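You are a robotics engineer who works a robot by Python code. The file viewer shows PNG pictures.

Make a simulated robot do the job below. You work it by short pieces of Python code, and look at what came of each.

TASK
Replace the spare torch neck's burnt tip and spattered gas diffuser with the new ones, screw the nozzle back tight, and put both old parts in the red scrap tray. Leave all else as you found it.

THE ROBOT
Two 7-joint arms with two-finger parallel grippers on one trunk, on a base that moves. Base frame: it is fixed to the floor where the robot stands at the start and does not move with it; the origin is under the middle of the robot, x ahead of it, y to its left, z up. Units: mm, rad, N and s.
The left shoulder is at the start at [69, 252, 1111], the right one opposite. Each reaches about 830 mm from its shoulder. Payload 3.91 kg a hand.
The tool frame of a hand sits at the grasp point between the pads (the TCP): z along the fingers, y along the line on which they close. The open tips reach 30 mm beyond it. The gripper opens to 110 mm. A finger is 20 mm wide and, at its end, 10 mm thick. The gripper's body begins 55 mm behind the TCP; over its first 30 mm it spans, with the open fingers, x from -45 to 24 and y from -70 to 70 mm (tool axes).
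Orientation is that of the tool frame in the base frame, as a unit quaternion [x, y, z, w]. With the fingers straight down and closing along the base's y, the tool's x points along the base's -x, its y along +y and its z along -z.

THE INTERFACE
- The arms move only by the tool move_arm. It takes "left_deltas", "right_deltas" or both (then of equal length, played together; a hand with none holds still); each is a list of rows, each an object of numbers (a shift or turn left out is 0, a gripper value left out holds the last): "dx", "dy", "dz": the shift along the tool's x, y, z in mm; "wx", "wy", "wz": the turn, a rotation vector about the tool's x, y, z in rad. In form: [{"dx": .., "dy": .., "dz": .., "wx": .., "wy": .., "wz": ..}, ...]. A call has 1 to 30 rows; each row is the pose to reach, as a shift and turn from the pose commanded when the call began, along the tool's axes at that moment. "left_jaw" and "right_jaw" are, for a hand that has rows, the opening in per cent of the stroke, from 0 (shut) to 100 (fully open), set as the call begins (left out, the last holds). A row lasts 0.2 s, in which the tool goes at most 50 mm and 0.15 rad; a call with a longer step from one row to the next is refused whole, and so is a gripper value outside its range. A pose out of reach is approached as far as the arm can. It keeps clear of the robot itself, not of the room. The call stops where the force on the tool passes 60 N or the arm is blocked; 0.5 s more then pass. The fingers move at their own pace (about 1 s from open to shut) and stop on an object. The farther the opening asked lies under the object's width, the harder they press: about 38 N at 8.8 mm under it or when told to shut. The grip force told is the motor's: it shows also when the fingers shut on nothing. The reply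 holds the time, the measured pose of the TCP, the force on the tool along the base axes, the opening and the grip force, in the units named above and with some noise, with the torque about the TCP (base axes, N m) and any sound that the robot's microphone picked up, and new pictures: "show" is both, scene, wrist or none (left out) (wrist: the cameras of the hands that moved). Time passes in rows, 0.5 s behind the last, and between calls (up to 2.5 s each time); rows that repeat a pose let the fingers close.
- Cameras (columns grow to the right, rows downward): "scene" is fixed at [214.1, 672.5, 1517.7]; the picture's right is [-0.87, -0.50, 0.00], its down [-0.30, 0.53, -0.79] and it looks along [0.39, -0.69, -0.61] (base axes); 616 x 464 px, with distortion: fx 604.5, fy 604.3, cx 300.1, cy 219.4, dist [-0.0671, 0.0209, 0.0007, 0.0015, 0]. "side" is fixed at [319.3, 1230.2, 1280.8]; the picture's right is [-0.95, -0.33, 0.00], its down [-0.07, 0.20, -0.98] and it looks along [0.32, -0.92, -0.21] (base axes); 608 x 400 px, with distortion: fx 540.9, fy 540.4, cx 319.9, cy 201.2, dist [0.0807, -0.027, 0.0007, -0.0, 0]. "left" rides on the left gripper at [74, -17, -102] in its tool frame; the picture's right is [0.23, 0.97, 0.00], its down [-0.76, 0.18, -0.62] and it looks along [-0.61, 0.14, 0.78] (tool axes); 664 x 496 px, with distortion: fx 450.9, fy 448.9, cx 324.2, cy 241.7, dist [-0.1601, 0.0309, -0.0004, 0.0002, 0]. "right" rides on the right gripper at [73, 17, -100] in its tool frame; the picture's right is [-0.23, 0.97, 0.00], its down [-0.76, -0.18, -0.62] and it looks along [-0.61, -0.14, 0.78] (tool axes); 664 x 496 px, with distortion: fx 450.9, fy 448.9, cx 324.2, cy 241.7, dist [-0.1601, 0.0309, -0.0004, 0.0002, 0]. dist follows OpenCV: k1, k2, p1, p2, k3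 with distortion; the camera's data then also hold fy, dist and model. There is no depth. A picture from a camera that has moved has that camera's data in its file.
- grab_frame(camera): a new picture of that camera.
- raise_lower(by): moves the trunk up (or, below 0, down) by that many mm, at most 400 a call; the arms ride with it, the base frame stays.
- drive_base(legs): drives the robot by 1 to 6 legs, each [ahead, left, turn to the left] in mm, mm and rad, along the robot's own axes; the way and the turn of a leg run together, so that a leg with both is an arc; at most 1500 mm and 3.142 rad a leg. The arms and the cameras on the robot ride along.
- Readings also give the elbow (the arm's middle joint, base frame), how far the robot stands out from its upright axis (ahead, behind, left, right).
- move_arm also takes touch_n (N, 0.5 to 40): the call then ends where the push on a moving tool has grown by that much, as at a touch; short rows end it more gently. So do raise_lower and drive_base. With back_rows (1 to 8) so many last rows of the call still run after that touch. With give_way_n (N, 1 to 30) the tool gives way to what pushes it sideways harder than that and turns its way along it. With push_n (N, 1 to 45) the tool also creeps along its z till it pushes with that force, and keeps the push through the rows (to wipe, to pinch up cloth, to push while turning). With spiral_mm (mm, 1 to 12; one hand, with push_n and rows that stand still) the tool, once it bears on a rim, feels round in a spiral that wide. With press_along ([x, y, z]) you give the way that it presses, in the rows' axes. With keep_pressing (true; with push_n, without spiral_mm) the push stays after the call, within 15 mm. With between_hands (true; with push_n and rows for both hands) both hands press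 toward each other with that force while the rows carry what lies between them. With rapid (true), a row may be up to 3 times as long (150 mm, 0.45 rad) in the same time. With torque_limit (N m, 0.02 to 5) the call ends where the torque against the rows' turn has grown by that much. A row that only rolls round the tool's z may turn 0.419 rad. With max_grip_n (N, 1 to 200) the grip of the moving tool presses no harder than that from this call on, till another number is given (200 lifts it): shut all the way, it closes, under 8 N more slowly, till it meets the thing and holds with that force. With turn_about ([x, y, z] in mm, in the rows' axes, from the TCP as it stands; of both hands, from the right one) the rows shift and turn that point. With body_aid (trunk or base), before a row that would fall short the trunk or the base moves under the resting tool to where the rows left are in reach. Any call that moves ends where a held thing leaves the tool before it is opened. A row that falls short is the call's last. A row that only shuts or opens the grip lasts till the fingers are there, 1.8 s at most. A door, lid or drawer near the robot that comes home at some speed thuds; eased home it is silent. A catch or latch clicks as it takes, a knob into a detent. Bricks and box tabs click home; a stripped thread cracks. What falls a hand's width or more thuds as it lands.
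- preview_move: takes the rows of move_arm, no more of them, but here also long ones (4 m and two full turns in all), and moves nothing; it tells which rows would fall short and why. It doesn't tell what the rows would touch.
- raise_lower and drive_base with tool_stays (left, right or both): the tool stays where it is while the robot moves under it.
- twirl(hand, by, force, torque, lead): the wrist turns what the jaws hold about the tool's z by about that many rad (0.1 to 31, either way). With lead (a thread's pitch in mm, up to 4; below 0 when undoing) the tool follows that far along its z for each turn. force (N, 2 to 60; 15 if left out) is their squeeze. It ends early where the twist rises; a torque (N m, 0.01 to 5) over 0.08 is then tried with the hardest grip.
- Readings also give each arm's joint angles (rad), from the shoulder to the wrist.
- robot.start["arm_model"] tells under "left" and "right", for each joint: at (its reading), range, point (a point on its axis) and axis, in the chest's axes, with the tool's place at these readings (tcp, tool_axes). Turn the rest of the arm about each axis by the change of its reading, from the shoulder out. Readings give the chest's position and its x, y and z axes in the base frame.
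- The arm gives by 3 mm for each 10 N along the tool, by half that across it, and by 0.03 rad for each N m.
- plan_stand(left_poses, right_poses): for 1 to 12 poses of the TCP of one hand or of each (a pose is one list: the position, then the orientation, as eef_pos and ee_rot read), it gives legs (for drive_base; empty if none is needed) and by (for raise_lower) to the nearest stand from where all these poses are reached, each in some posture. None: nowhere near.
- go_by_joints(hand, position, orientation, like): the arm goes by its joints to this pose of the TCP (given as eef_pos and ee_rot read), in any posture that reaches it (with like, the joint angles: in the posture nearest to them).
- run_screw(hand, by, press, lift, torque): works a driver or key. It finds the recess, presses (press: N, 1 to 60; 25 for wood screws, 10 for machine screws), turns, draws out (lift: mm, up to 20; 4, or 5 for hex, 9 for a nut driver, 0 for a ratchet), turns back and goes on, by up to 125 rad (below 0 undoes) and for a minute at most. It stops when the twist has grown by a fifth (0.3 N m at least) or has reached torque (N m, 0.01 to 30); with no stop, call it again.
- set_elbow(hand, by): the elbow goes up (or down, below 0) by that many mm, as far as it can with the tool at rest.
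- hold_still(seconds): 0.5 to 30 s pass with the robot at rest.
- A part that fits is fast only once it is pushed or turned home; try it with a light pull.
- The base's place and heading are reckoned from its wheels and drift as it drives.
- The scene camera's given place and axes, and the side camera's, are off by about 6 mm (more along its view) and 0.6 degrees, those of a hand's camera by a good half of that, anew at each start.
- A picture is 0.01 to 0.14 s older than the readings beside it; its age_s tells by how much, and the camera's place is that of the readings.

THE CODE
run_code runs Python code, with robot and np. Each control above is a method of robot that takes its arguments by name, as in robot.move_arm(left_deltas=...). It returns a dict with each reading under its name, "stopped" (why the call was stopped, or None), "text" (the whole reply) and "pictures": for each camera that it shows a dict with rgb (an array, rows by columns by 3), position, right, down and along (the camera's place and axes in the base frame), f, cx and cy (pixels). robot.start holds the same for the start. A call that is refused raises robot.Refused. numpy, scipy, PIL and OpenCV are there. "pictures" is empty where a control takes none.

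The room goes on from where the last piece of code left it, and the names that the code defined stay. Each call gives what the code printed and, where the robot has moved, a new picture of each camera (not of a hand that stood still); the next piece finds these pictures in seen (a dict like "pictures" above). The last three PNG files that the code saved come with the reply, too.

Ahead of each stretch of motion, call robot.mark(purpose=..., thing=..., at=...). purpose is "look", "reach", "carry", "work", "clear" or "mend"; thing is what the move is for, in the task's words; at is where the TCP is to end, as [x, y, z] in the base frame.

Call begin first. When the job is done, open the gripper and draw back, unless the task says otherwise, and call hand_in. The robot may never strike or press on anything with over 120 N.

Request:
begin()

```text
The code runs in /workdir/runs/start0.
clock: 0.0
left_eef_pos: [354.8, 372.6, 1157.3]
left_ee_rot: [0.0, 1.0, 0.0, 0.001]
left_contact_force: [0.1, -0.2, 0.5]
left_torque: [-0.01, 0.01, 0.01]
left_gripper_width: 109.9
left_finger_force: 0.1
left_joint angles: [0.475, 2.077, 0.511, 2.028, 2.238, -1.717, 0.651]
left_elbow: [100.6, 535.5, 1281.8]
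right_eef_pos: [364.9, -16.0, 1219.9]
right_ee_rot: [0.0, 1.0, 0.0, 0.002]
right_contact_force: [-0.2, -2.1, -0.3]
right_torque: [-0.01, 0.0, -0.02]
right_gripper_width: 109.9
right_finger_force: 0.1
right_joint angles: [2.522, 0.188, -1.138, 1.632, -1.052, 2.011, -1.482]
right_elbow: [363.4, -287.2, 1265.7]
trunk travel left (down, up): [-375.0, 139.0]
robot x, y, heading: [0.1, 3.7, 0.0]
stands out: [442.0, 300.0, 616.0, 356.0]
chest position: [51.6, 0.7, 1119.7]
chest axes: [[0.8749, 0.0, -0.4843], [0.0, 1.0, 0.0], [0.4843, 0.0, 0.8749]]
at 0 s; pictures: scene, right, left, side
```

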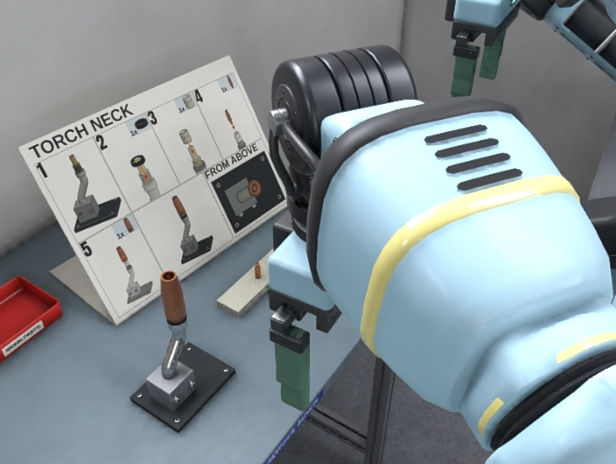

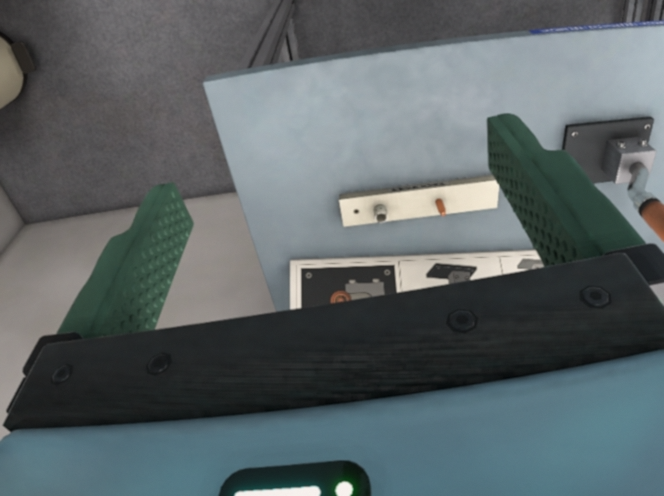

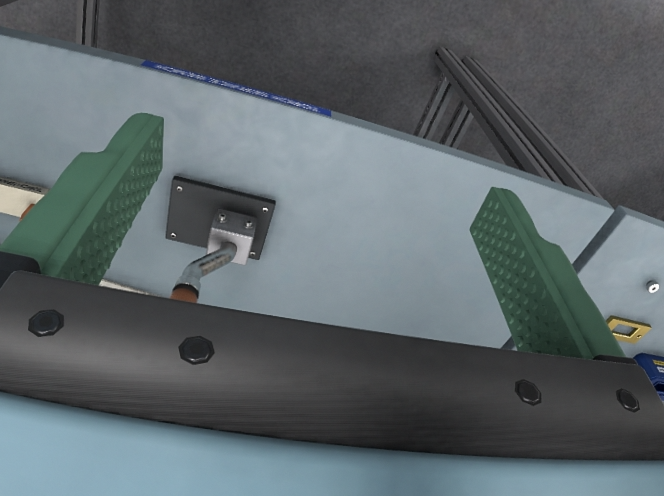

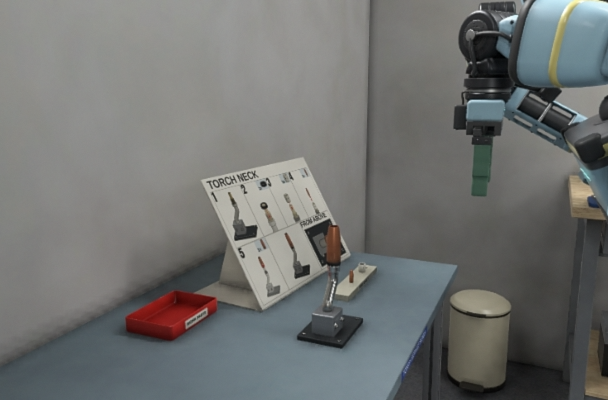

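```python
import cv2, json
from PIL import Image
S=robot.start
print(S.keys())
for k,v in S['pictures'].items():
    print(k,{a:(b if a!='rgb' else b.shape) for a,b in v.items()})
print(S['arm_model'])
def crop(p,x0,y0,x1,y1,s,name):
    im=p['rgb'][y0:y1,x0:x1]
    im=cv2.resize(np.ascontiguousarray(im),None,fx=s,fy=s,interpolation=cv2.INTER_CUBIC)
    Image.fromarray(im).save(name)
P=S['pictures']
crop(P['scene'],0,40,300,340,4,'a.png')
crop(P['side'],180,140,400,360,5,'b.png')
crop(P['right'],280,100,664,320,3,'c.png')
```

```text
dict_keys(['stopped', 'text', 'clock', 'left_eef_pos', 'left_ee_rot', 'left_contact_force', 'left_torque', 'left_gripper_width', 'left_finger_force', 'left_joint angles', 'left_elbow', 'right_eef_pos', 'right_ee_rot', 'right_contact_force', 'right_torque', 'right_gripper_width', 'right_finger_force', 'right_joint angles', 'right_elbow', 'trunk travel left (down, up)', 'robot x, y, heading', 'stands out', 'chest position', 'chest axes', 'pictures', 'arm_model'])
scene {'position': array([ 214.1,  672.5, 1517.7]), 'right': array([-0.8685, -0.4957,  0.    ]), 'down': array([-0.3039,  0.5325, -0.79  ]), 'along': array([ 0.3916, -0.6861, -0.6131]), 'f': 604.5, 'cx': 300.1, 'cy': 219.4, 'fy': 604.3, 'dist': array([-0.0671,  0.0209,  0.0007,  0.0015,  0.    ]), 'model': 'radial', 'age_s': 0.091, 'rgb': (464, 616, 3)}
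right {'position': array([ 291.7,    2.4, 1320.3]), 'right': array([2.263e-01, 9.741e-01, 7.000e-04]), 'down': array([ 0.761 , -0.1773,  0.624 ]), 'along': array([ 0.6079, -0.1408, -0.7814]), 'f': 450.9, 'cx': 324.2, 'cy': 241.7, 'fy': 448.9, 'dist': array([-0.1601,  0.0309, -0.0004,  0.0002,  0.    ]), 'model': 'radial', 'age_s': 0.078, 'rgb': (496, 664, 3)}
left {'position': array([ 280.7,  356.4, 1258.8]), 'right': array([-0.2275,  0.9738, -0.0014]), 'down': array([0.7612, 0.1786, 0.6234]), 'along': array([ 0.6074,  0.1408, -0.7819]), 'f': 450.9, 'cx': 324.2, 'cy': 241.7, 'fy': 448.9, 'dist': array([-0.1601,  0.0309, -0.0004,  0.0002,  0.    ]), 'model': 'radial', 'age_s': 0.087, 'rgb': (496, 664, 3)}
side {'position': array([ 319.3, 1230.2, 1280.8]), 'right': array([-0.9455, -0.3256,  0.    ]), 'down': array([-0.0694,  0.2015, -0.977 ]), 'along': array([ 0.3181, -0.9238, -0.2131]), 'f': 540.9, 'cx': 319.9, 'cy': 201.2, 'fy': 540.4, 'dist': array([ 0.0807, -0.027 ,  0.0007, -0.    ,  0.    ]), 'model': 'radial', 'age_s': 0.084, 'rgb': (400, 608, 3)}
{'left': {'at': [0.4749, 2.07729, 0.51156, 2.02877, 2.23804, -1.71671, 0.65118], 'range': [[-1.15192, 2.96706], [-0.40143, 2.56563], [-2.56563, 2.56563], [0.03491, 2.51327], [-2.86234, 2.86234], [-2.00713, 2.00713], [-3.00197, 3.00197]], 'point': [[20.0, 182.0, 0.0], [20.0, 252.0, 0.0], [-2.1, 339.3, 43.1], [-36.4, 535.9, 166.9], [26.0, 497.3, 238.9], [155.1, 372.1, 345.1], [181.8, 372.1, 297.0]], 'axis': [[0.0, -1.0, 0.0], [0.8893, 0.0, 0.4573], [0.2218, -0.8745, -0.4314], [0.7841, 0.4229, -0.4542], [-0.618, 0.5997, -0.5084], [-0.5302, -0.7954, -0.2937], [-0.4844, -0.0001, 0.8748]], 'slides': [False, False, False, False, False, False, False], 'tcp': [247.2, 372.1, 178.9], 'tool_axes': [[-0.8748, -0.0001, -0.4844], [-0.0001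, 1.0, 0.0], [0.4844, 0.0001, -0.8748]]}, 'right': {'at': [2.52183, 0.18832, -1.13761, 1.63136, -1.05156, 2.00992, -1.48161], 'range': [[-1.15192, 2.96706], [-0.40143, 2.56563], [-2.56563, 2.56563], [0.03491, 2.51327], [-2.86234, 2.86234], [-2.00713, 2.00713], [-3.00197, 3.00197]], 'point': [[20.0, -182.0, 0.0], [20.0, -252.0, 0.0], [77.0, -270.7, 79.8], [202.6, -287.6, 277.6], [192.0, -203.0, 335.0], [134.1, -14.7, 404.6], [160.8, -14.7, 356.5]], 'axis': [[0.0, -1.0, 0.0], [0.8141, 0.0, -0.5808], [0.5705, -0.1873, 0.7997], [-0.7845, -0.4124, 0.4631], [-0.2771, 0.9013, 0.3331], [-0.8709, -0.0892, -0.4833], [0.4852, 0.0006, -0.8744]], 'slides': [False, False, False, False, False, False, False], 'tcp': [226.3, -14.6, 238.4], 'tool_axes': [[-0.8744, -0.0002, -0.4852], [-0.0004, 1.0, 0.0004], [0.4852, 0.0006, -0.8744]]}}
at 0 s; pictures: a.png, b.png, c.png
```

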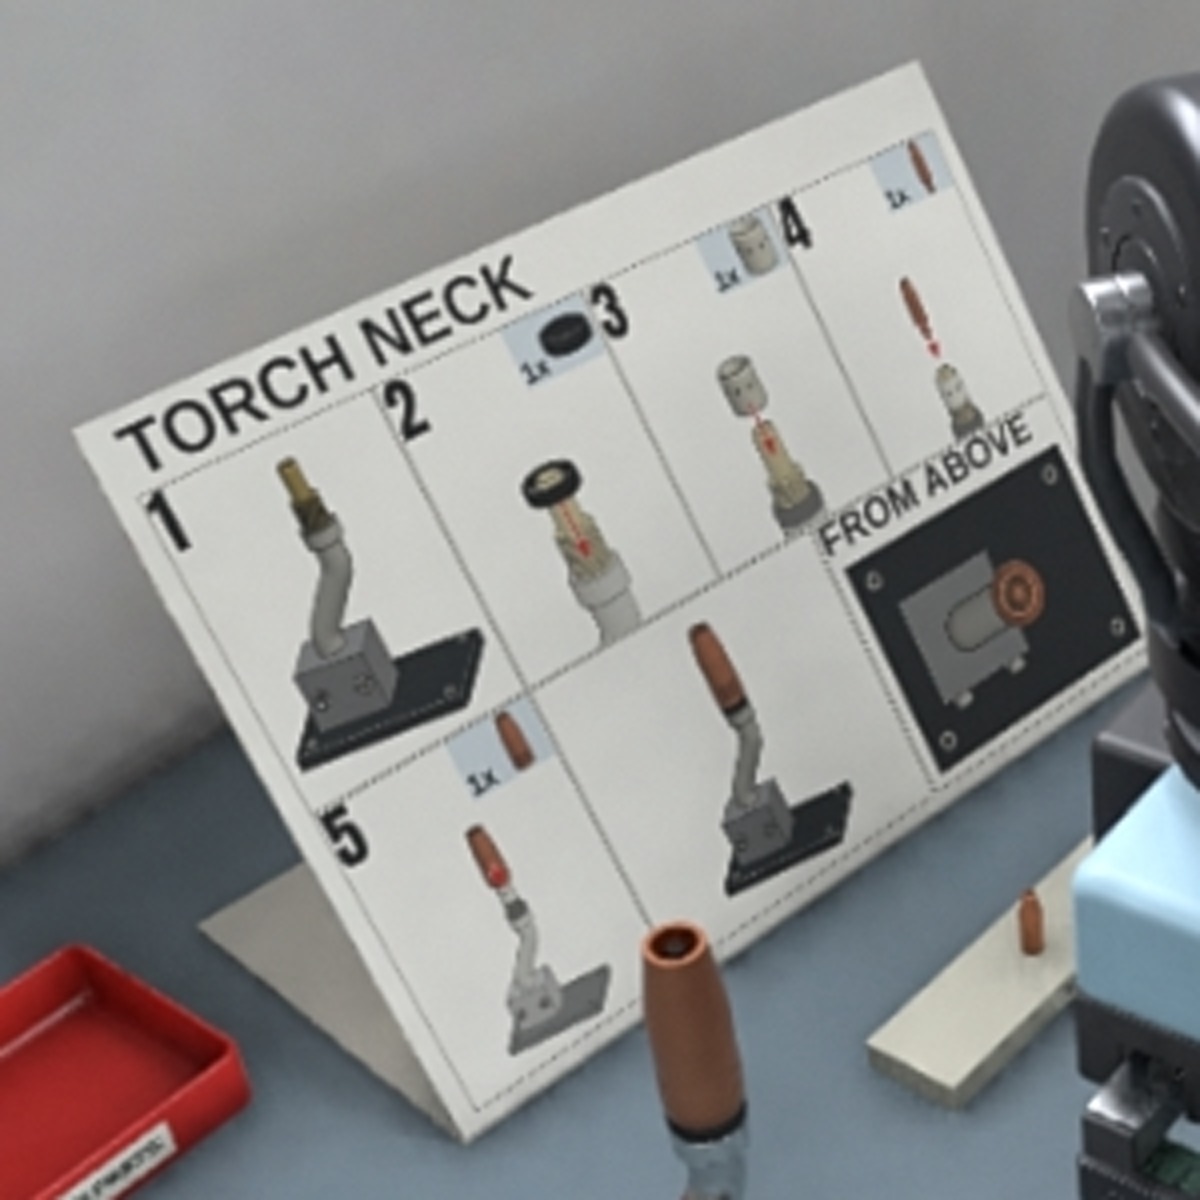

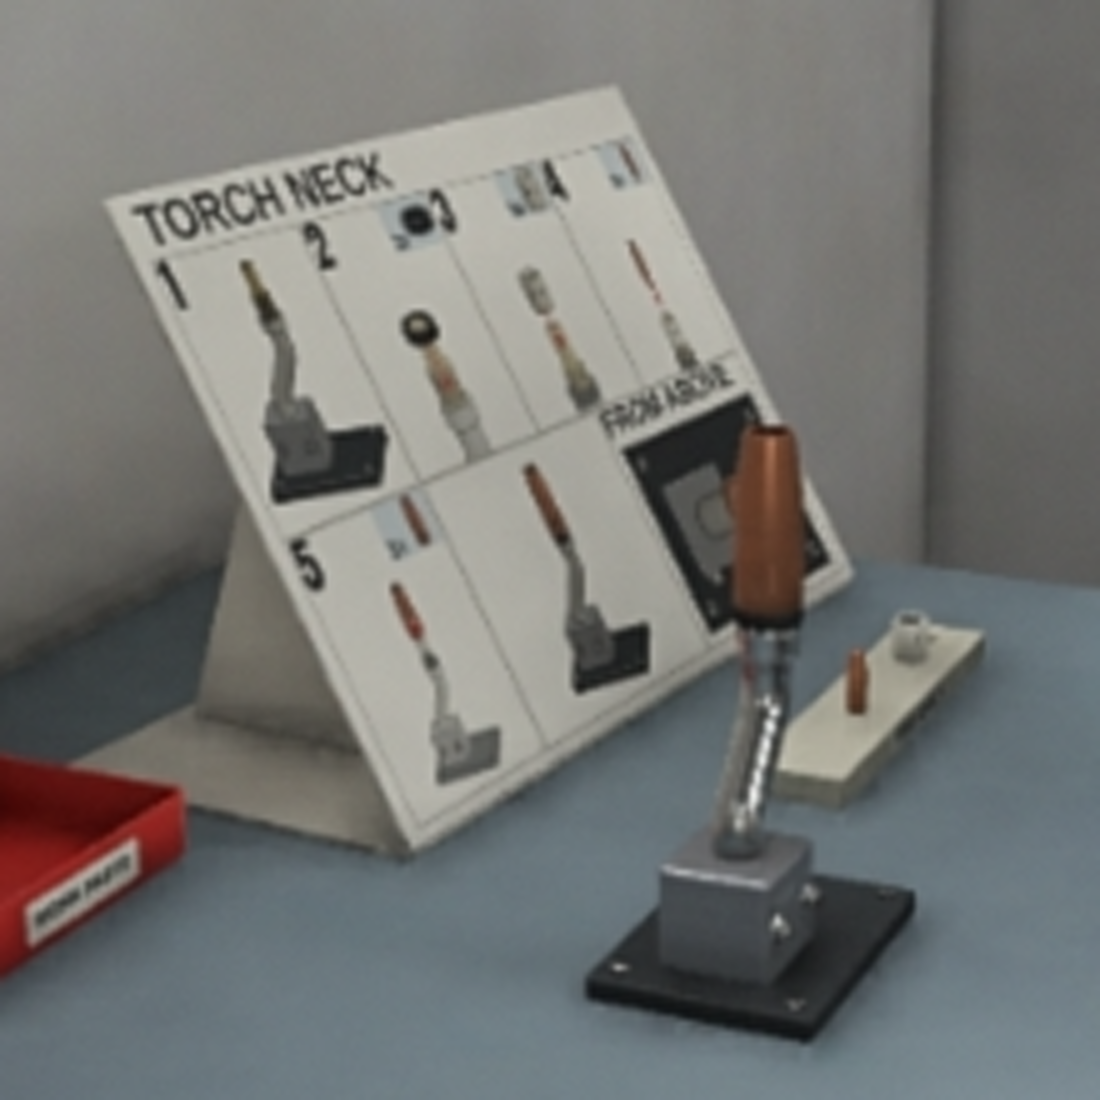

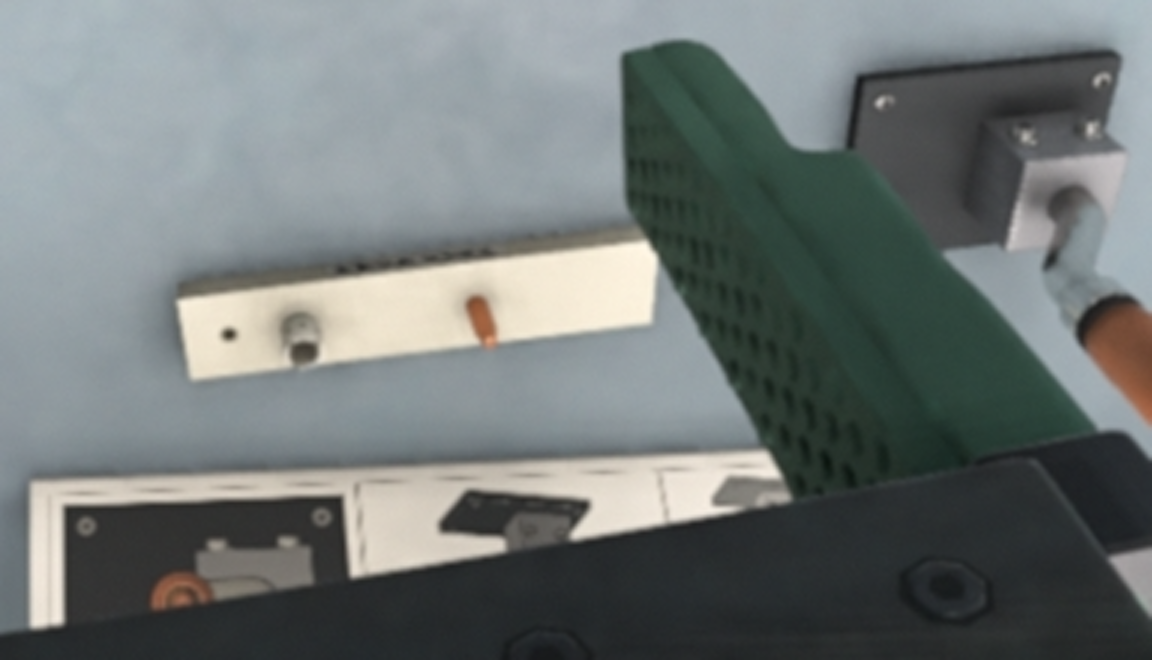

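```python
from scipy.spatial.transform import Rotation as Rot
from scipy.optimize import least_squares
np.set_printoptions(precision=2,suppress=True,linewidth=150)
def KD(p):
    return np.array([[p['f'],0,p['cx']],[0,p['fy'],p['cy']],[0,0,1.]]),np.array(p['dist'],float)
def Rc(p):
    M=np.array([p['right'],p['down'],p['along']],float)
    u,s,vt=np.linalg.svd(M); return u@vt
def proj(p,X):
    K,D=KD(p); X=np.atleast_2d(np.array(X,float))
    Y=(X-p['position'])@Rc(p).T
    uv,_=cv2.projectPoints(Y,np.zeros(3),np.zeros(3),K,D)
    return uv.reshape(-1,2).squeeze()
def ray(p,u,v):
    K,D=KD(p)
    xy=cv2.undistortPointsIter(np.array([[[u,v]]],float),K,D,None,None,(3,100,1e-10)).ravel()
    d=Rc(p).T@np.array([xy[0],xy[1],1]); return np.array(p['position'],float),d/np.linalg.norm(d)
def onz(p,u,v,z):
    o,d=ray(p,u,v); return o+d*(z-o[2])/d[2]
def tri(*obs):
    A=np.zeros((3,3));b=np.zeros(3);rs=[]
    for p,u,v in obs:
        o,d=ray(p,u,v);M=np.eye(3)-np.outer(d,d);A+=M;b+=M@o;rs.append((o,M))
    X=np.linalg.solve(A,b)
    return X,[round(float(np.linalg.norm(M@(X-o))),1) for o,M in rs]
def avg(cam,n=8):
    ps=[]
    for i in range(n):
        r=robot.grab_frame(camera=cam)
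        ps.append(r['pictures'][cam])
    p=dict(ps[-1]); p['rgb']=np.mean([q['rgb'] for q in ps],0).round().astype(np.uint8)
    for k in ['position','right','down','along']: p[k]=np.mean([q[k] for q in ps],0)
    return p
def cropg(p,x0,y0,x1,y1,s,name,step=10,pts=None,gain=1.0):
    im=p['rgb'][y0:y1,x0:x1].astype(float)*gain
    im=cv2.resize(np.ascontiguousarray(im.clip(0,255).astype(np.uint8)),None,fx=s,fy=s,interpolation=cv2.INTER_CUBIC)
    H,W=im.shape[:2]
    if step:
      for x in range((x0//step+1)*step,x1,step):
        X=int((x-x0+.5)*s); cv2.line(im,(X,0),(X,8),(255,255,0),1); cv2.putText(im,str(x),(X-12,20),0,0.35,(255,255,0),1)
      for y in range((y0//step+1)*step,y1,step):
        Y=int((y-y0+.5)*s); cv2.line(im,(0,Y),(8,Y),(255,255,0),1); cv2.putText(im,str(y),(10,Y+4),0,0.35,(255,255,0),1)
    if pts is not None:
        for u,v in np.atleast_2d(pts):
            cv2.circle(im,(int(round((u-x0+.5)*s-.5)),int(round((v-y0+.5)*s-.5))),2,(0,255,0),-1)
    Image.fromarray(im).save(name)
A0={c:avg(c) for c in ['scene','side','left','right']}
cropg(A0['scene'],120,250,280,440,6,'a.png')
cropg(A0['side'],280,210,390,360,7,'b.png')
cropg(A0['left'],150,160,290,310,7,'c.png')
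print(robot.grab_frame(camera='left')['text'])
```

```text
taken
at 0 s; pictures: a.png, b.png, c.png
```

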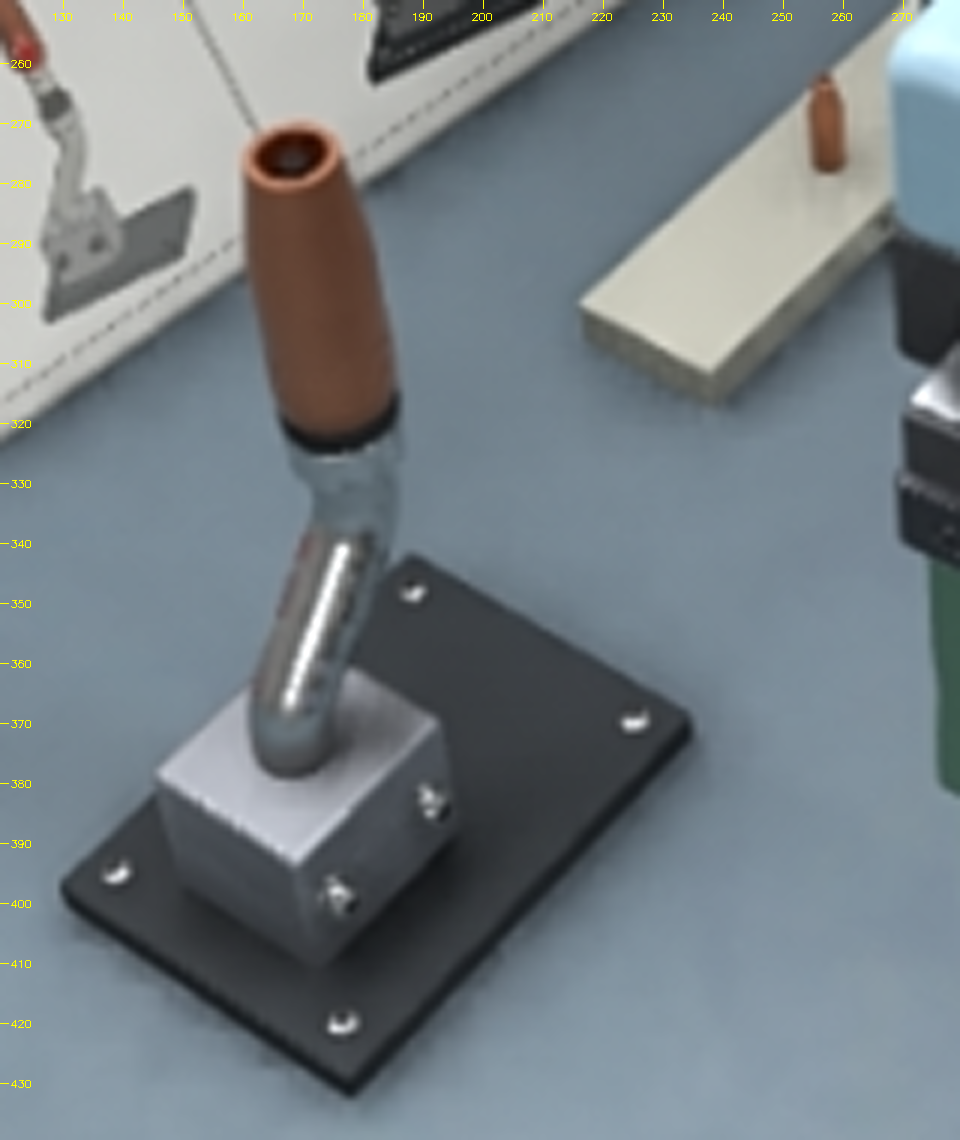

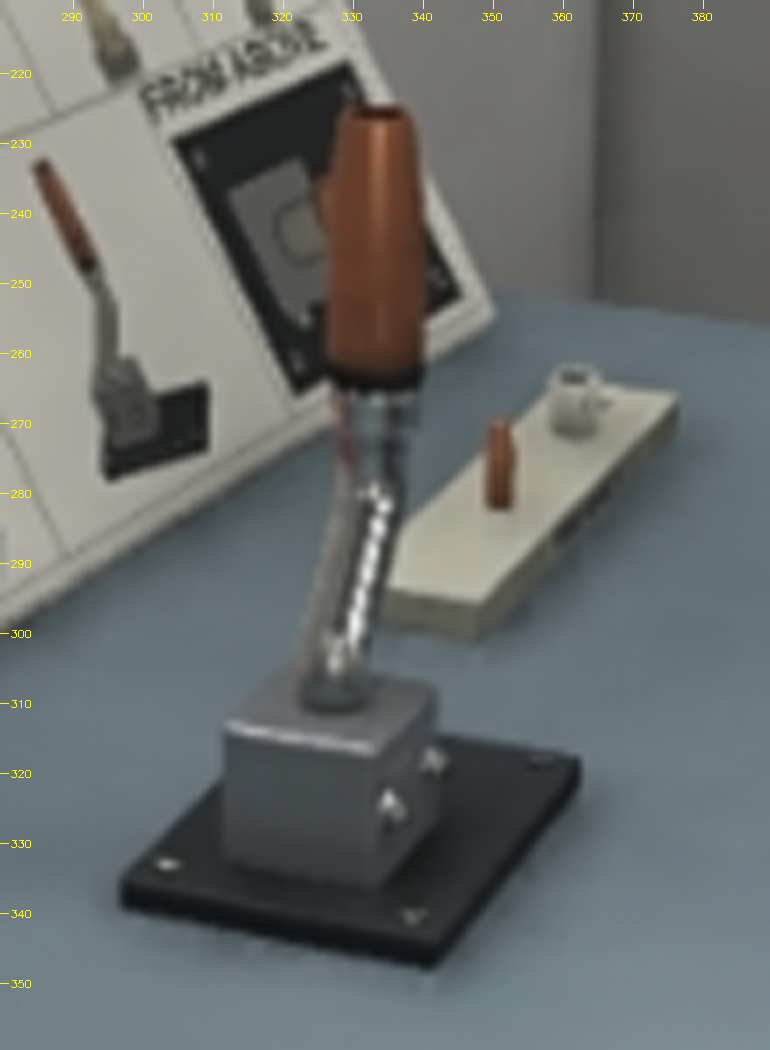

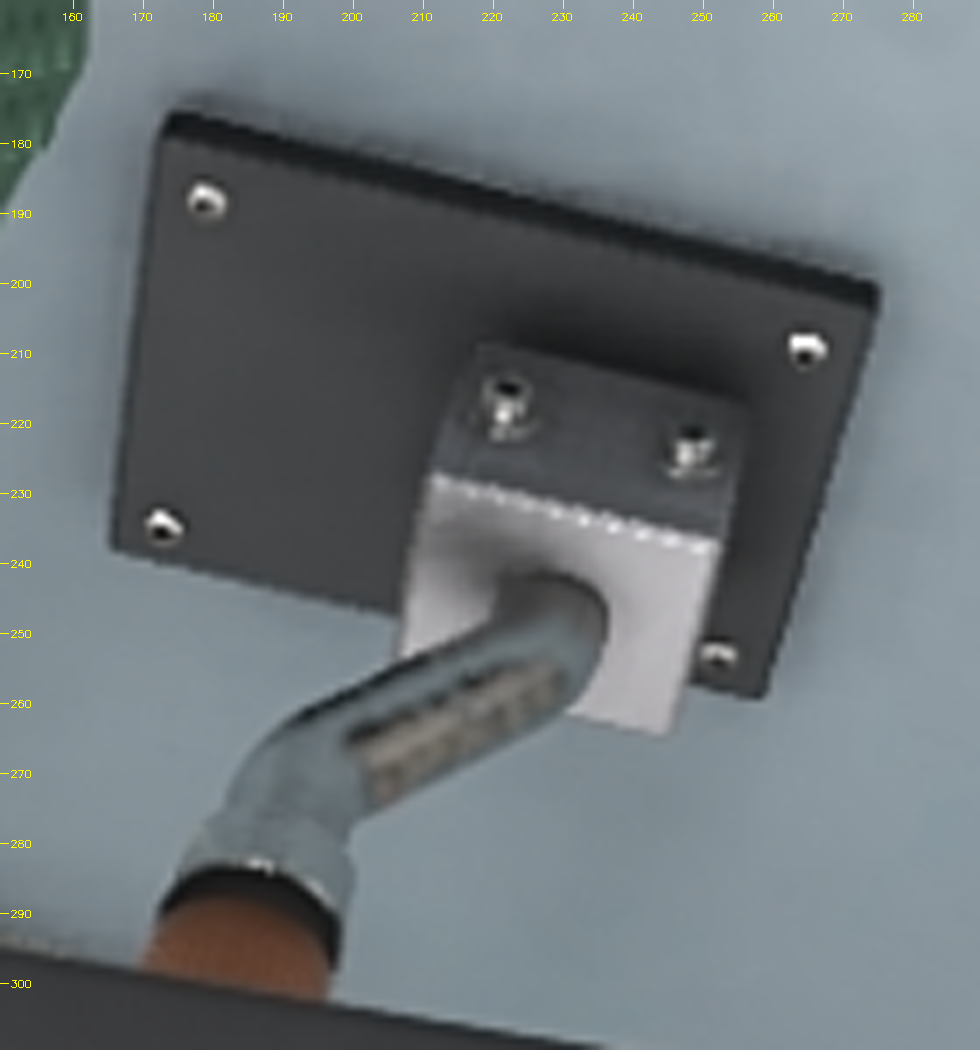

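```python
cropg(A0['right'],550,105,664,250,8,'a.png')
cropg(A0['right'],330,165,510,240,7,'b.png')
cropg(A0['side'],115,270,235,350,8,'c.png')
```

```text
at 0 s; pictures: a.png, b.png, c.png
```

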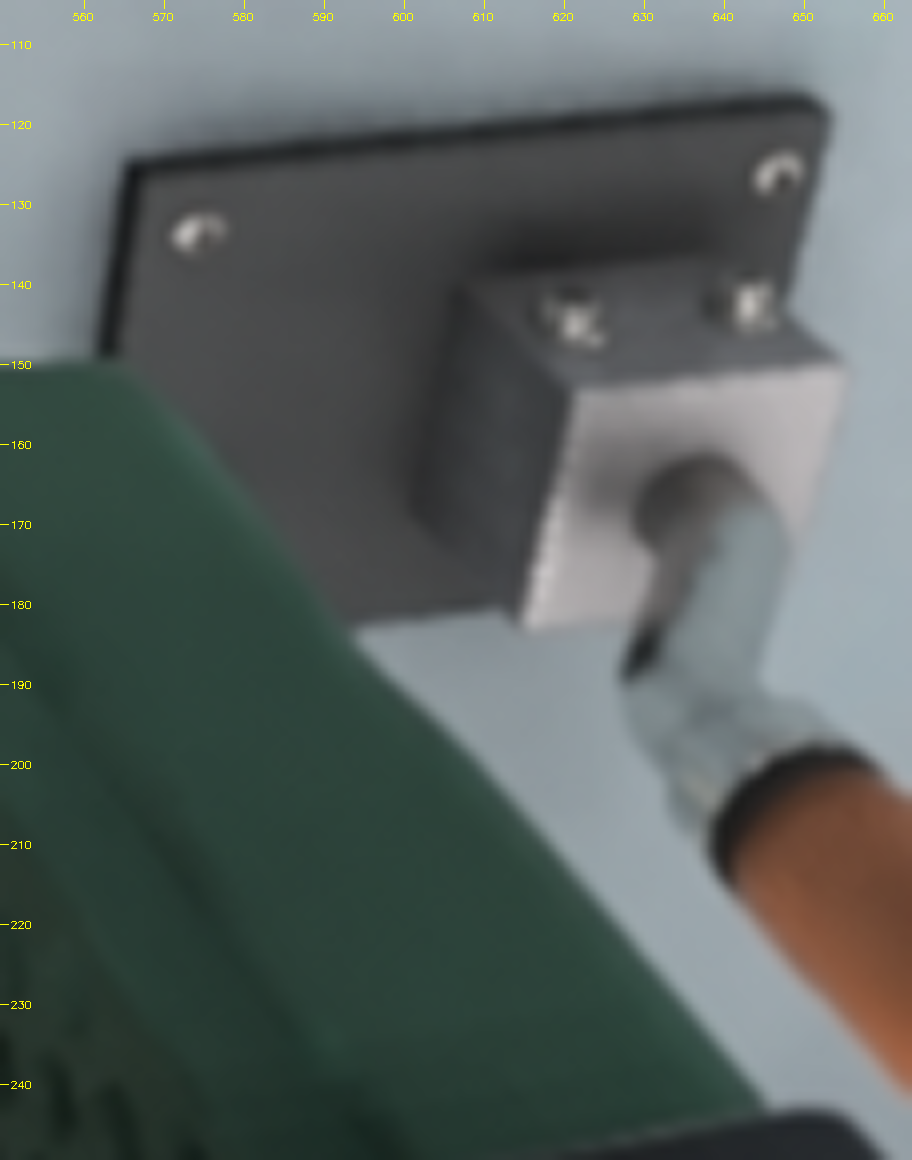

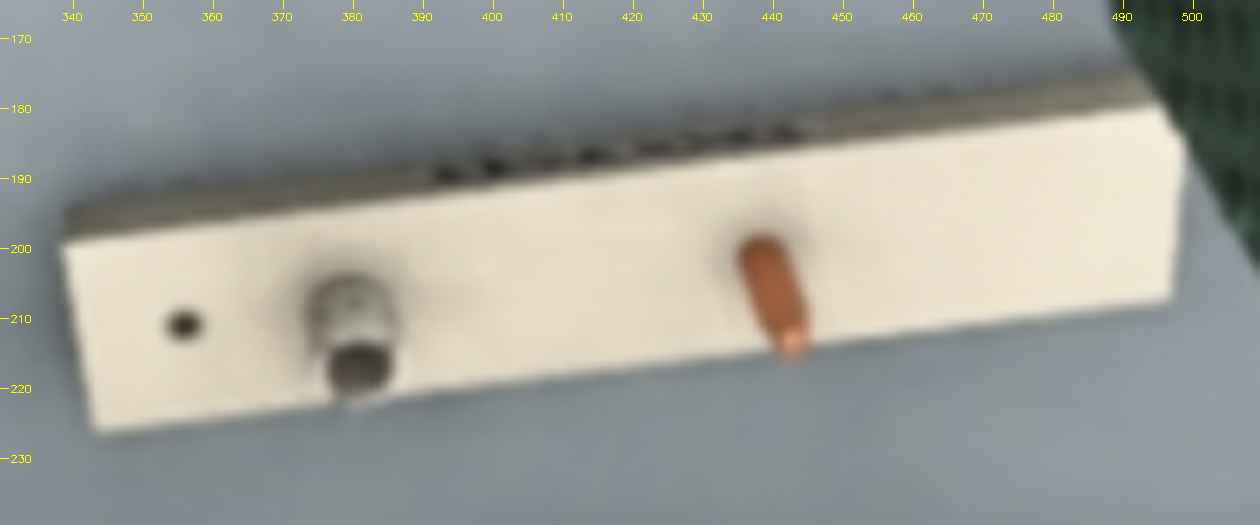

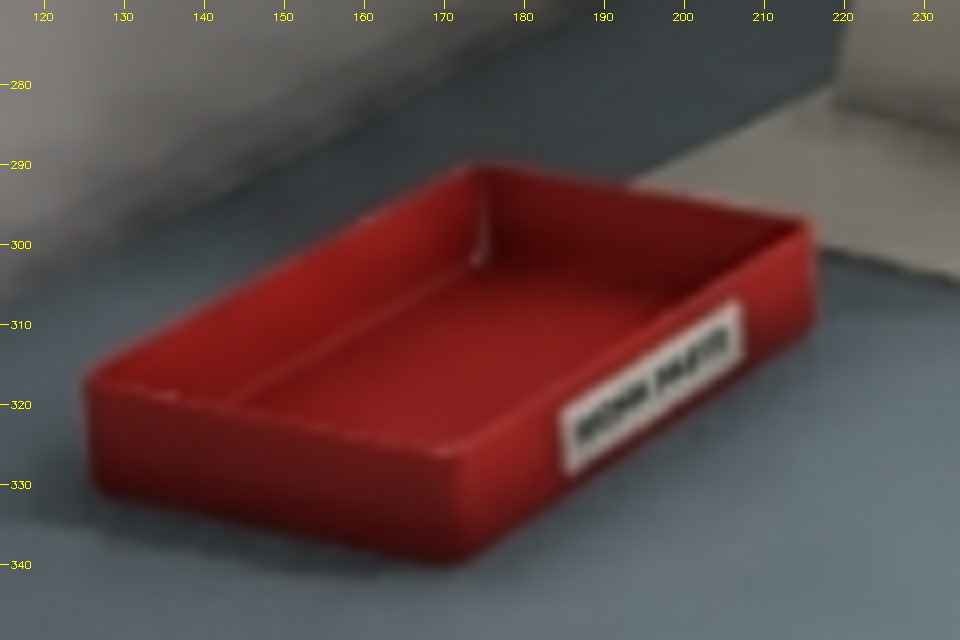

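```python
L0={
's_nr':dict(scene=(225.3,369.5),side=(357,318),left=(179.2,188.3),right=(574.6,133.5)),
's_nl':dict(scene=(176.7,420),side=(338.7,340.3),left=(264.8,209.4),right=(647,126.3)),
's_fl':dict(scene=(139,394.8),side=(303.5,333),left=(252,253.3)),
's_fr':dict(scene=(188.3,348.2),left=(172.8,234.8)),
'b_nl':dict(scene=(168.7,392.5),side=(333,316.3),left=(252,237.5),right=(655.3,150)),
'b_nr':dict(scene=(192.6,369.7),side=(342,307.5),left=(211.3,228),right=(621.7,153)),
'b_fl':dict(scene=(145.5,378.5),side=(311.5,313),left=(245.3,264.3)),
'noz_top':dict(scene=(168.4,275.7),side=(333.5,225.5)),
'tip_top':dict(scene=(256.5,262.3),side=(351,269.8),right=(442.8,213.5)),
'tip_base':dict(scene=(257.6,276.5),side=(351,281.5),right=(438.2,201)),
'dif_top':dict(side=(361.7,263),right=(381,217.3)),
'h_nl':dict(scene=(238,311.5),side=(348,295.5)),
'h_fl':dict(scene=(216.4,300),right=(497,207.5)),
'h_nr':dict(side=(376.3,266),right=(338.5,199.5)),
'ring':dict(scene=(176.2,318.5),side=(333,263.5),left=(185.3,294.5),right=(650,209)),
}
def adj(p,x):
    q=dict(p); R=Rc(p)@Rot.from_rotvec(x[3:6]).as_matrix().T
    q['position']=p['position']+x[:3]; q['right'],q['down'],q['along']=R; return q
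cams=['scene','side','left','right']
X0={k:tri(*[(A0[c],*uv) for c,uv in v.items()]) for k,v in L0.items()}
for k in X0: print(k,X0[k])
names=list(L0)
def res(x):
    r=[];C={}
    for i,c in enumerate(cams):
        C[c]=adj(A0[c],x[6*i:6*i+6]); f=1 if i<2 else .55
        r+=list(x[6*i:6*i+3]/(4*f))+list(x[6*i+3:6*i+6]/(0.007*f))
    for j,k in enumerate(names):
        for c,uv in L0[k].items(): r+=list((proj(C[c],x[24+3*j:27+3*j])-uv)/(0.5 if k!='ring' else 1.5))
    return np.array(r)
s=least_squares(res,np.r_[np.zeros(24),np.concatenate([X0[k][0] for k in names])],x_scale='jac')
print(s.cost); print(s.x[:24].reshape(4,6)*[1,1,1,57.3,57.3,57.3])
X1={k:s.x[24+3*j:27+3*j] for j,k in enumerate(names)}
for k in X1: print(k,X1[k])
B0={c:adj(A0[c],s.x[6*i:6*i+6]) for i,c in enumerate(cams)}
```

```text
s_nr (array([577.7 , 254.42, 825.14]), [2.4, 1.9, 1.4, 1.4])
s_nl (array([585.46, 354.7 , 824.19]), [2.4, 2.4, 1.7, 1.5])
s_fl (array([655.53, 348.85, 823.86]), [2.0, 1.6, 2.1])
s_fr (array([642.38, 251.74, 832.63]), [0.8, 0.8])
b_nl (array([598.71, 345.66, 863.77]), [2.2, 1.2, 2.3, 0.4])
b_nr (array([595.22, 300.09, 863.16]), [2.3, 1.6, 2.4, 0.2])
b_fl (array([640.68, 343.55, 863.31]), [2.5, 1.3, 2.0])
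noz_top (array([ 616.19,  289.02, 1018.62]), [0.1, 0.1])
tip_top (array([639.96,  73.66, 858.52]), [3.4, 2.6, 1.7])
tip_base (array([639.51,  74.01, 829.26]), [2.8, 2.0, 1.6])
dif_top (array([635.35,  -2.24, 848.88]), [0.3, 0.3])
h_nl (array([626.14, 148.04, 822.84]), [0.4, 0.4])
h_fl (array([664.15, 152.28, 833.72]), [1.1, 1.1])
h_nr (array([610.  , -52.18, 827.68]), [0.3, 0.3])
ring (array([616.57, 292.33, 946.85]), [2.7, 2.2, 2.9, 1.5])
10.90997988853837
[[-0.05  0.11 -1.11  0.11 -0.07  0.19]
 [ 1.5   0.1  -0.56 -0.09 -0.15 -0.13]
 [ 0.32 -0.28 -1.35  0.12  0.05 -0.03]
 [-0.76  0.22  1.85  0.04  0.03  0.13]]
s_nr [577.23 256.45 826.49]
s_nl [584.85 356.52 825.79]
s_fl [655.04 350.7  825.31]
s_fr [649.24 249.99 823.26]
b_nl [598.08 347.55 864.94]
b_nr [594.66 302.06 864.39]
b_fl [639.98 345.37 864.62]
noz_top [ 613.92  295.26 1022.28]
tip_top [639.61  76.55 860.43]
tip_base [639.43  76.77 830.95]
dif_top [634.    -0.88 851.66]
h_nl [623.66 156.87 829.15]
h_fl [666.53 154.98 831.56]
h_nr [608.71 -50.75 830.56]
ring [616.24 294.19 948.07]
at 0 s; pictures: none, as the robot has not moved
```

```python
cropg(A0['scene'],0,265,90,375,8,'a.png')
cropg(A0['left'],135,50,340,125,6,'b.png')
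p=A0['scene']
# rectify the card
src=np.float32([[18.5,147],[229.5,55.5],[300,215],[117,325]])
cropg(A0['scene'],90,70,260,190,7,'c.png',step=0)
for z in [840,845,850]:
    print(z,[onz(B0['side'],u,v,z) for u,v in [(125,317),(171,326),(216.5,297.5),(175,290)]])
print('card TL',tri((B0['scene'],18.5,147),(B0['side'],201,180)))
print('card TR',tri((B0['scene'],229.5,55.5),(B0['side'],303,157.5)))
print('card BL',tri((B0['scene'],117,325),(B0['side'],262,311)))
print('card BR',tri((B0['right'],290,260),(B0['side'],350.5,255)))
```

```text
840 [array([995.82, 419.51, 840.  ]), array([888.48, 427.44, 840.  ]), array([876.98, 280.27, 840.  ]), array([984.5 , 270.05, 840.  ])]
845 [array([988.15, 428.72, 845.  ]), array([882.03, 436.56, 845.  ]), array([870.66, 291.06, 845.  ]), array([976.96, 280.96, 845.  ])]
850 [array([980.48, 437.93, 850.  ]), array([875.58, 445.68, 850.  ]), array([864.35, 301.85, 850.  ]), array([969.42, 291.86, 850.  ])]
card TL (array([ 924.2 ,  241.36, 1082.09]), [0.8, 0.8])
card TR (array([ 849.03, -170.24, 1081.51]), [0.8, 0.8])
card BL (array([778.84, 265.49, 816.36]), [0.7, 0.7])
card BR (array([ 702.24, -142.85,  821.91]), [0.1, 0.1])
at 0 s; pictures: a.png, b.png, c.png
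```

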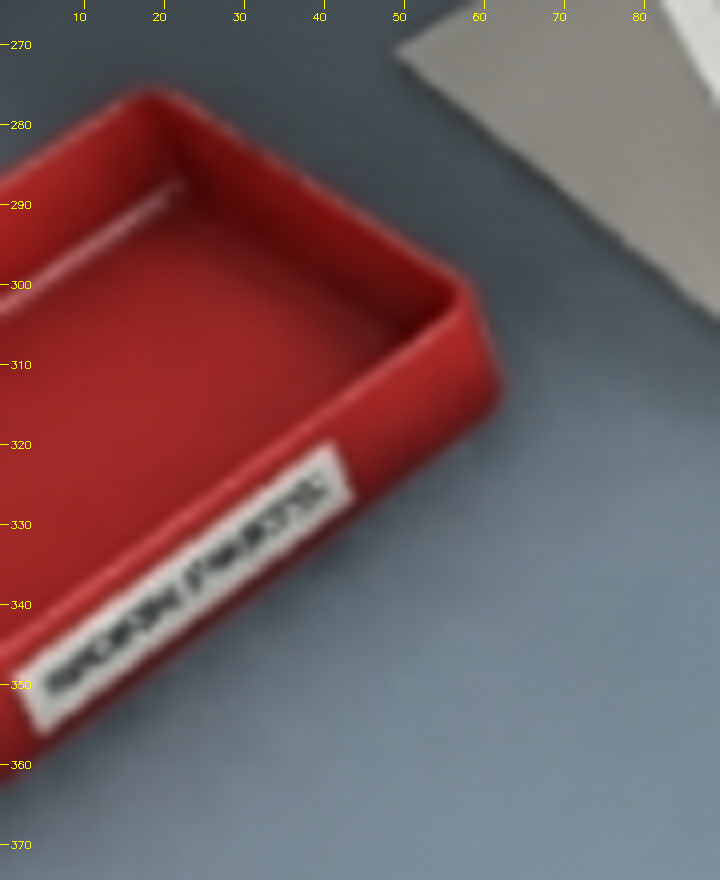

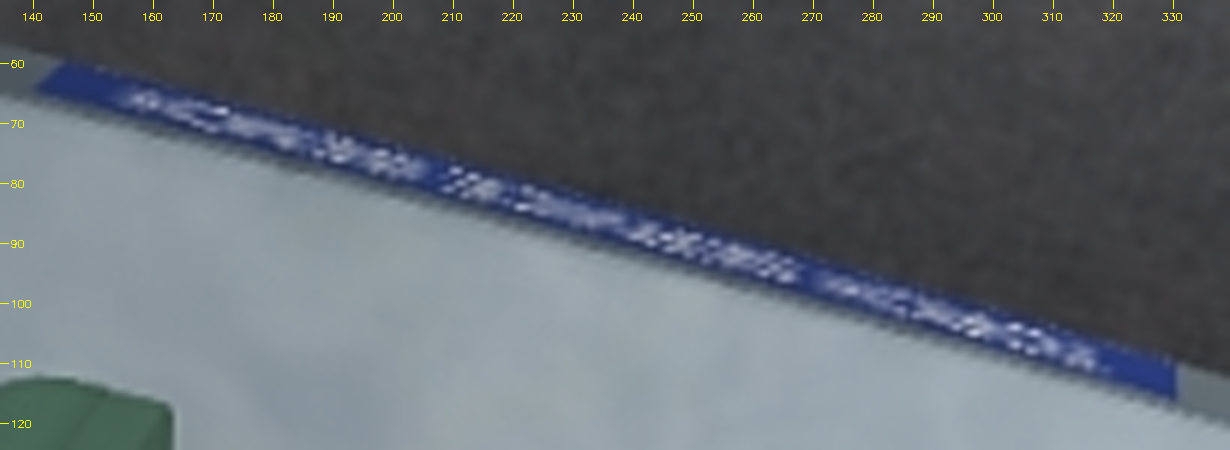

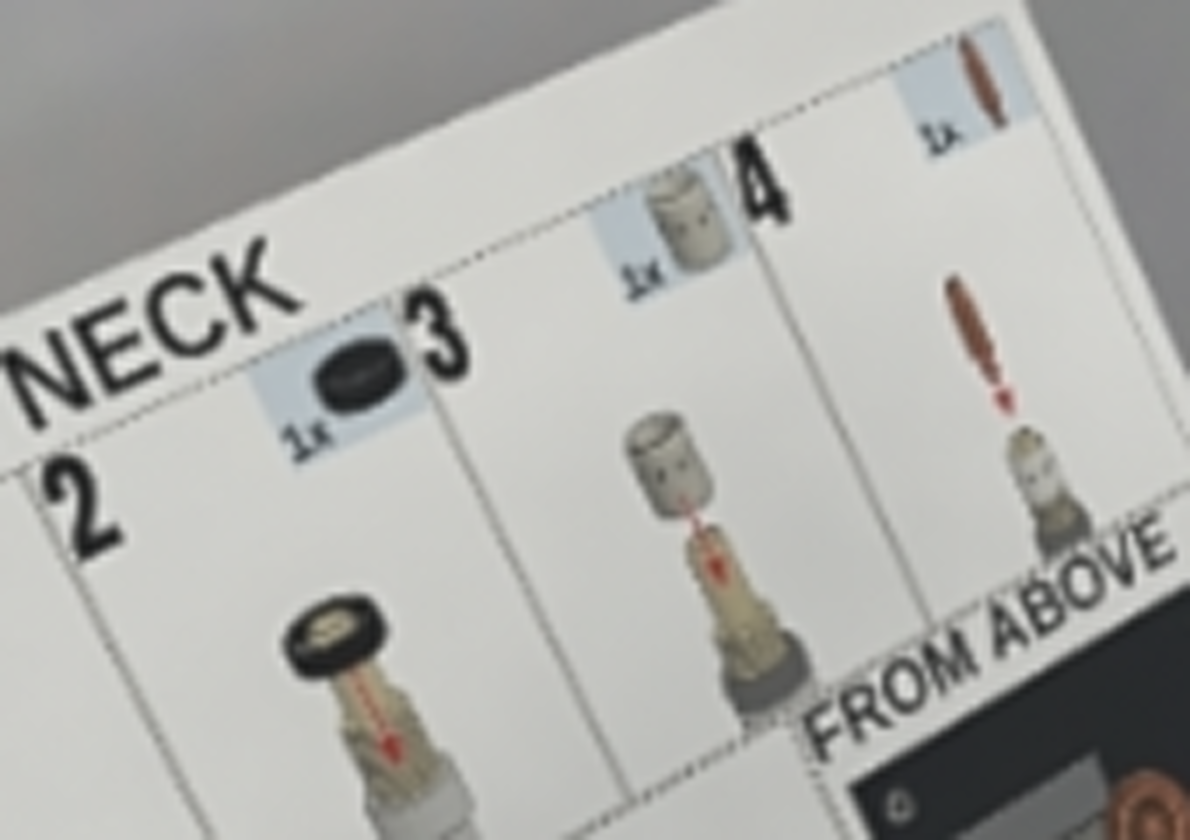

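```python
print('edge',[onz(B0['left'],u,v,817) for u,v in [(0,35),(141,64),(330,117),(612,210)]],[onz(B0['right'],u,v,817) for u,v in [(204,82),(530,35),(275,310)]])
print('legs', onz(B0['left'],440,48,0), onz(B0['right'],293,60,0))
def Rdown(yaw=0,tilt=0):
    # tool down, x toward -x when yaw=0; tilt>0: fingers point forward
    return Rot.from_euler('z',yaw)*Rot.from_euler('y',-tilt)*Rot.from_quat([0,1,0,0])
def pose(p,R): return list(map(float,p))+list(map(float,R.as_quat()))
Lp=[pose([615,294,1030],Rdown()),pose([615,294,1100],Rdown()),pose([915,375,880],Rdown(0,0.4)),pose([634,-1,865],Rdown(-0.5)),pose([640,77,870],Rdown(-0.5))]
Rp=[pose([615,294,990],Rdown(0.5)),pose([615,294,1090],Rdown(0.5))]
print(Rdown(0,.4).as_matrix())
r=robot.plan_stand(left_poses=Lp,right_poses=Rp); print(r)
r=robot.plan_stand(left_poses=Lp); print(r)
r=robot.plan_stand(left_poses=Lp[:2]+Lp[3:],right_poses=Rp); print(r)
Lp[2]=pose([915,375,880],Rdown(0,0))
r=robot.plan_stand(left_poses=Lp,right_poses=Rp); print(r)
```

```text
edge [array([436.94,  58.27, 817.  ]), array([443.94, 208.28, 817.  ]), array([460.29, 404.38, 817.  ]), array([490.29, 779.25, 817.  ])] [array([ 423.84, -168.49,  817.  ]), array([448.92, 200.3 , 817.  ]), array([ 805.8, -198. ,  817. ])]
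legs [521.75 738.69   0.  ] [ 639.99 -168.66    0.  ]
[[-0.92  0.    0.39]
 [ 0.    1.    0.  ]
 [-0.39  0.   -0.92]]
{'stopped': None, 'text': 'legs: [[300.0, 150.0, 0.0]]\nby: 100.0', 'legs': [[300.0, 150.0, 0.0]], 'by': 100.0, 'pictures': {}}
{'stopped': None, 'text': 'legs: [[300.0, 150.0, 0.0]]\nby: 0.0', 'legs': [[300.0, 150.0, 0.0]], 'by': 0.0, 'pictures': {}}
{'stopped': None, 'text': 'legs: [[300.0, 150.0, 0.0]]\nby: 100.0', 'legs': [[300.0, 150.0, 0.0]], 'by': 100.0, 'pictures': {}}
{'stopped': None, 'text': 'legs: [[300.0, 225.0, 0.0], [0.0, 0.0, -0.262]]\nby: 100.0', 'legs': [[300.0, 225.0, 0.0], [0.0, 0.0, -0.262]], 'by': 100.0, 'pictures': {}}
at 0 s; pictures: scene, side
```

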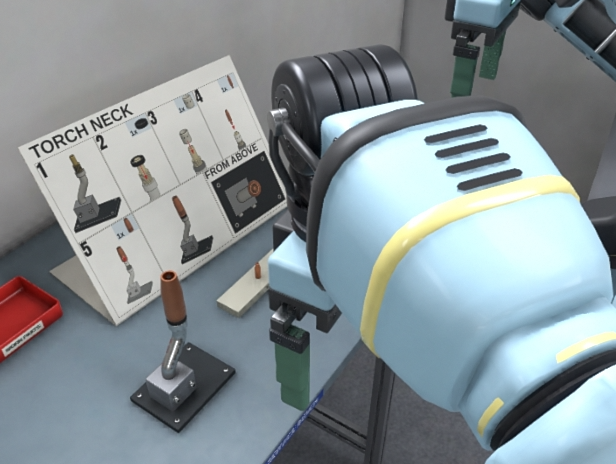

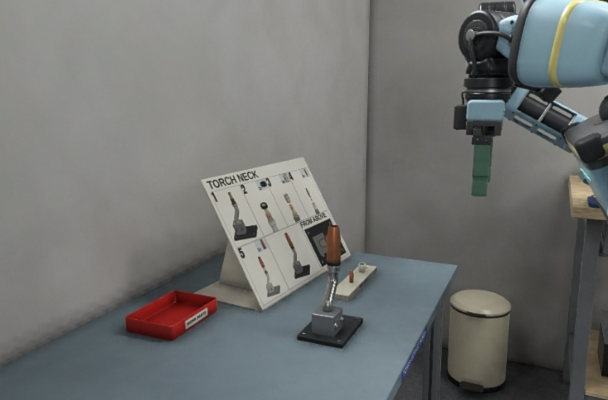

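```python
AM=S['arm_model']
def fk(h,q,full=False):
    m=AM[h]; R=np.eye(3); t=np.zeros(3); pts=[];axs=[]
    for i in range(7):
        a=np.array(m['axis'][i]);a=a/np.linalg.norm(a);p=np.array(m['point'][i])
        pts.append(R@p+t);axs.append(R@a)
        Ri=Rot.from_rotvec(a*(q[i]-m['at'][i])).as_matrix()
        t=R@(p-Ri@p)+t; R=R@Ri
    P=R@np.array(m['tcp'])+t; Rt=R@np.array(m['tool_axes']).T
    return (P,Rt,np.array(pts),np.array(axs)) if full else (P,Rt)
CP=np.array(S['chest position']); CA=np.array(S['chest axes']).T
for h in ['left','right']:
    P_,R_,pts,_=fk(h,S[h+'_joint angles'],True)
    print(h,CP+CA@P_,(CA@R_).round(2),CP+pts@CA.T)
print(CP+CA.T@fk('left',S['left_joint angles'])[0])
```

```text
left [ 354.6   373.04 1156.5 ] [[-1. -0. -0.]
 [-0.  1. -0.]
 [ 0. -0. -1.]] [[  69.1   182.7  1110.01]
 [  69.1   252.7  1110.01]
 [  70.63  340.01 1158.4 ]
 [ 100.57  536.66 1283.26]
 [ 190.07  498.16 1316.05]
 [ 354.56  373.12 1346.51]
 [ 354.61  373.1  1291.5 ]]
right [ 364.98  -14.02 1218.51] [[-1. -0.  0.]
 [-0.  1. -0.]
 [-0. -0. -1.]] [[  69.1  -181.3  1110.01]
 [  69.1  -251.3  1110.01]
 [ 157.61 -269.97 1152.24]
 [ 363.29 -286.79 1264.5 ]
 [ 381.74 -202.13 1319.79]
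 [ 364.64  -13.78 1408.57]
 [ 364.75  -13.88 1353.56]]
[ 181.28  373.04 1396.01]
at 0 s; pictures: none, as the robot has not moved
```

```python
cropg(A0['scene'],260,320,616,464,3,'a.png',step=20,gain=1.8)
cropg(A0['side'],380,250,608,400,5,'b.png',step=20,gain=1.8)
cropg(A0['right'],180,0,664,110,2,'c.png',step=20,gain=1.8)
for z in [780,600,400,200,0]:
    print(z,onz(B0['scene'],382,365,z),onz(B0['scene'],371,463,z),onz(B0['right'],290,0,z),onz(B0['right'],293,60,z),onz(B0['left'],90,0,z),onz(B0['left'],90,45,z))
```

```text
780 [399.83 103.14 780.  ] [346.33 258.86 780.  ] [366.87 -53.25 780.  ] [434.07 -67.61 780.  ] [398.71 139.92 780.  ] [446.11 138.92 780.  ]
600 [445.23 -36.02 600.  ] [378.66 157.75 600.  ] [392.08 -71.8  600.  ] [481.59 -90.93 600.  ] [443.08  58.41 600.  ] [508.35  57.04 600.  ]
400 [ 495.67 -190.64  400.  ] [414.58  45.41 400.  ] [420.09 -92.42 400.  ] [ 534.39 -116.84  400.  ] [492.37 -32.15 400.  ] [577.5  -33.94 400.  ]
200 [ 546.11 -345.26  200.  ] [450.5  -66.93 200.  ] [ 448.1  -113.03  200.  ] [ 587.19 -142.75  200.  ] [ 541.67 -122.72  200.  ] [ 646.65 -124.92  200.  ]
0 [ 596.56 -499.89    0.  ] [ 486.42 -179.27    0.  ] [ 476.11 -133.64    0.  ] [ 639.99 -168.66    0.  ] [ 590.97 -213.28    0.  ] [ 715.81 -215.9     0.  ]
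at 0 s; pictures: a.png, b.png, c.png
```

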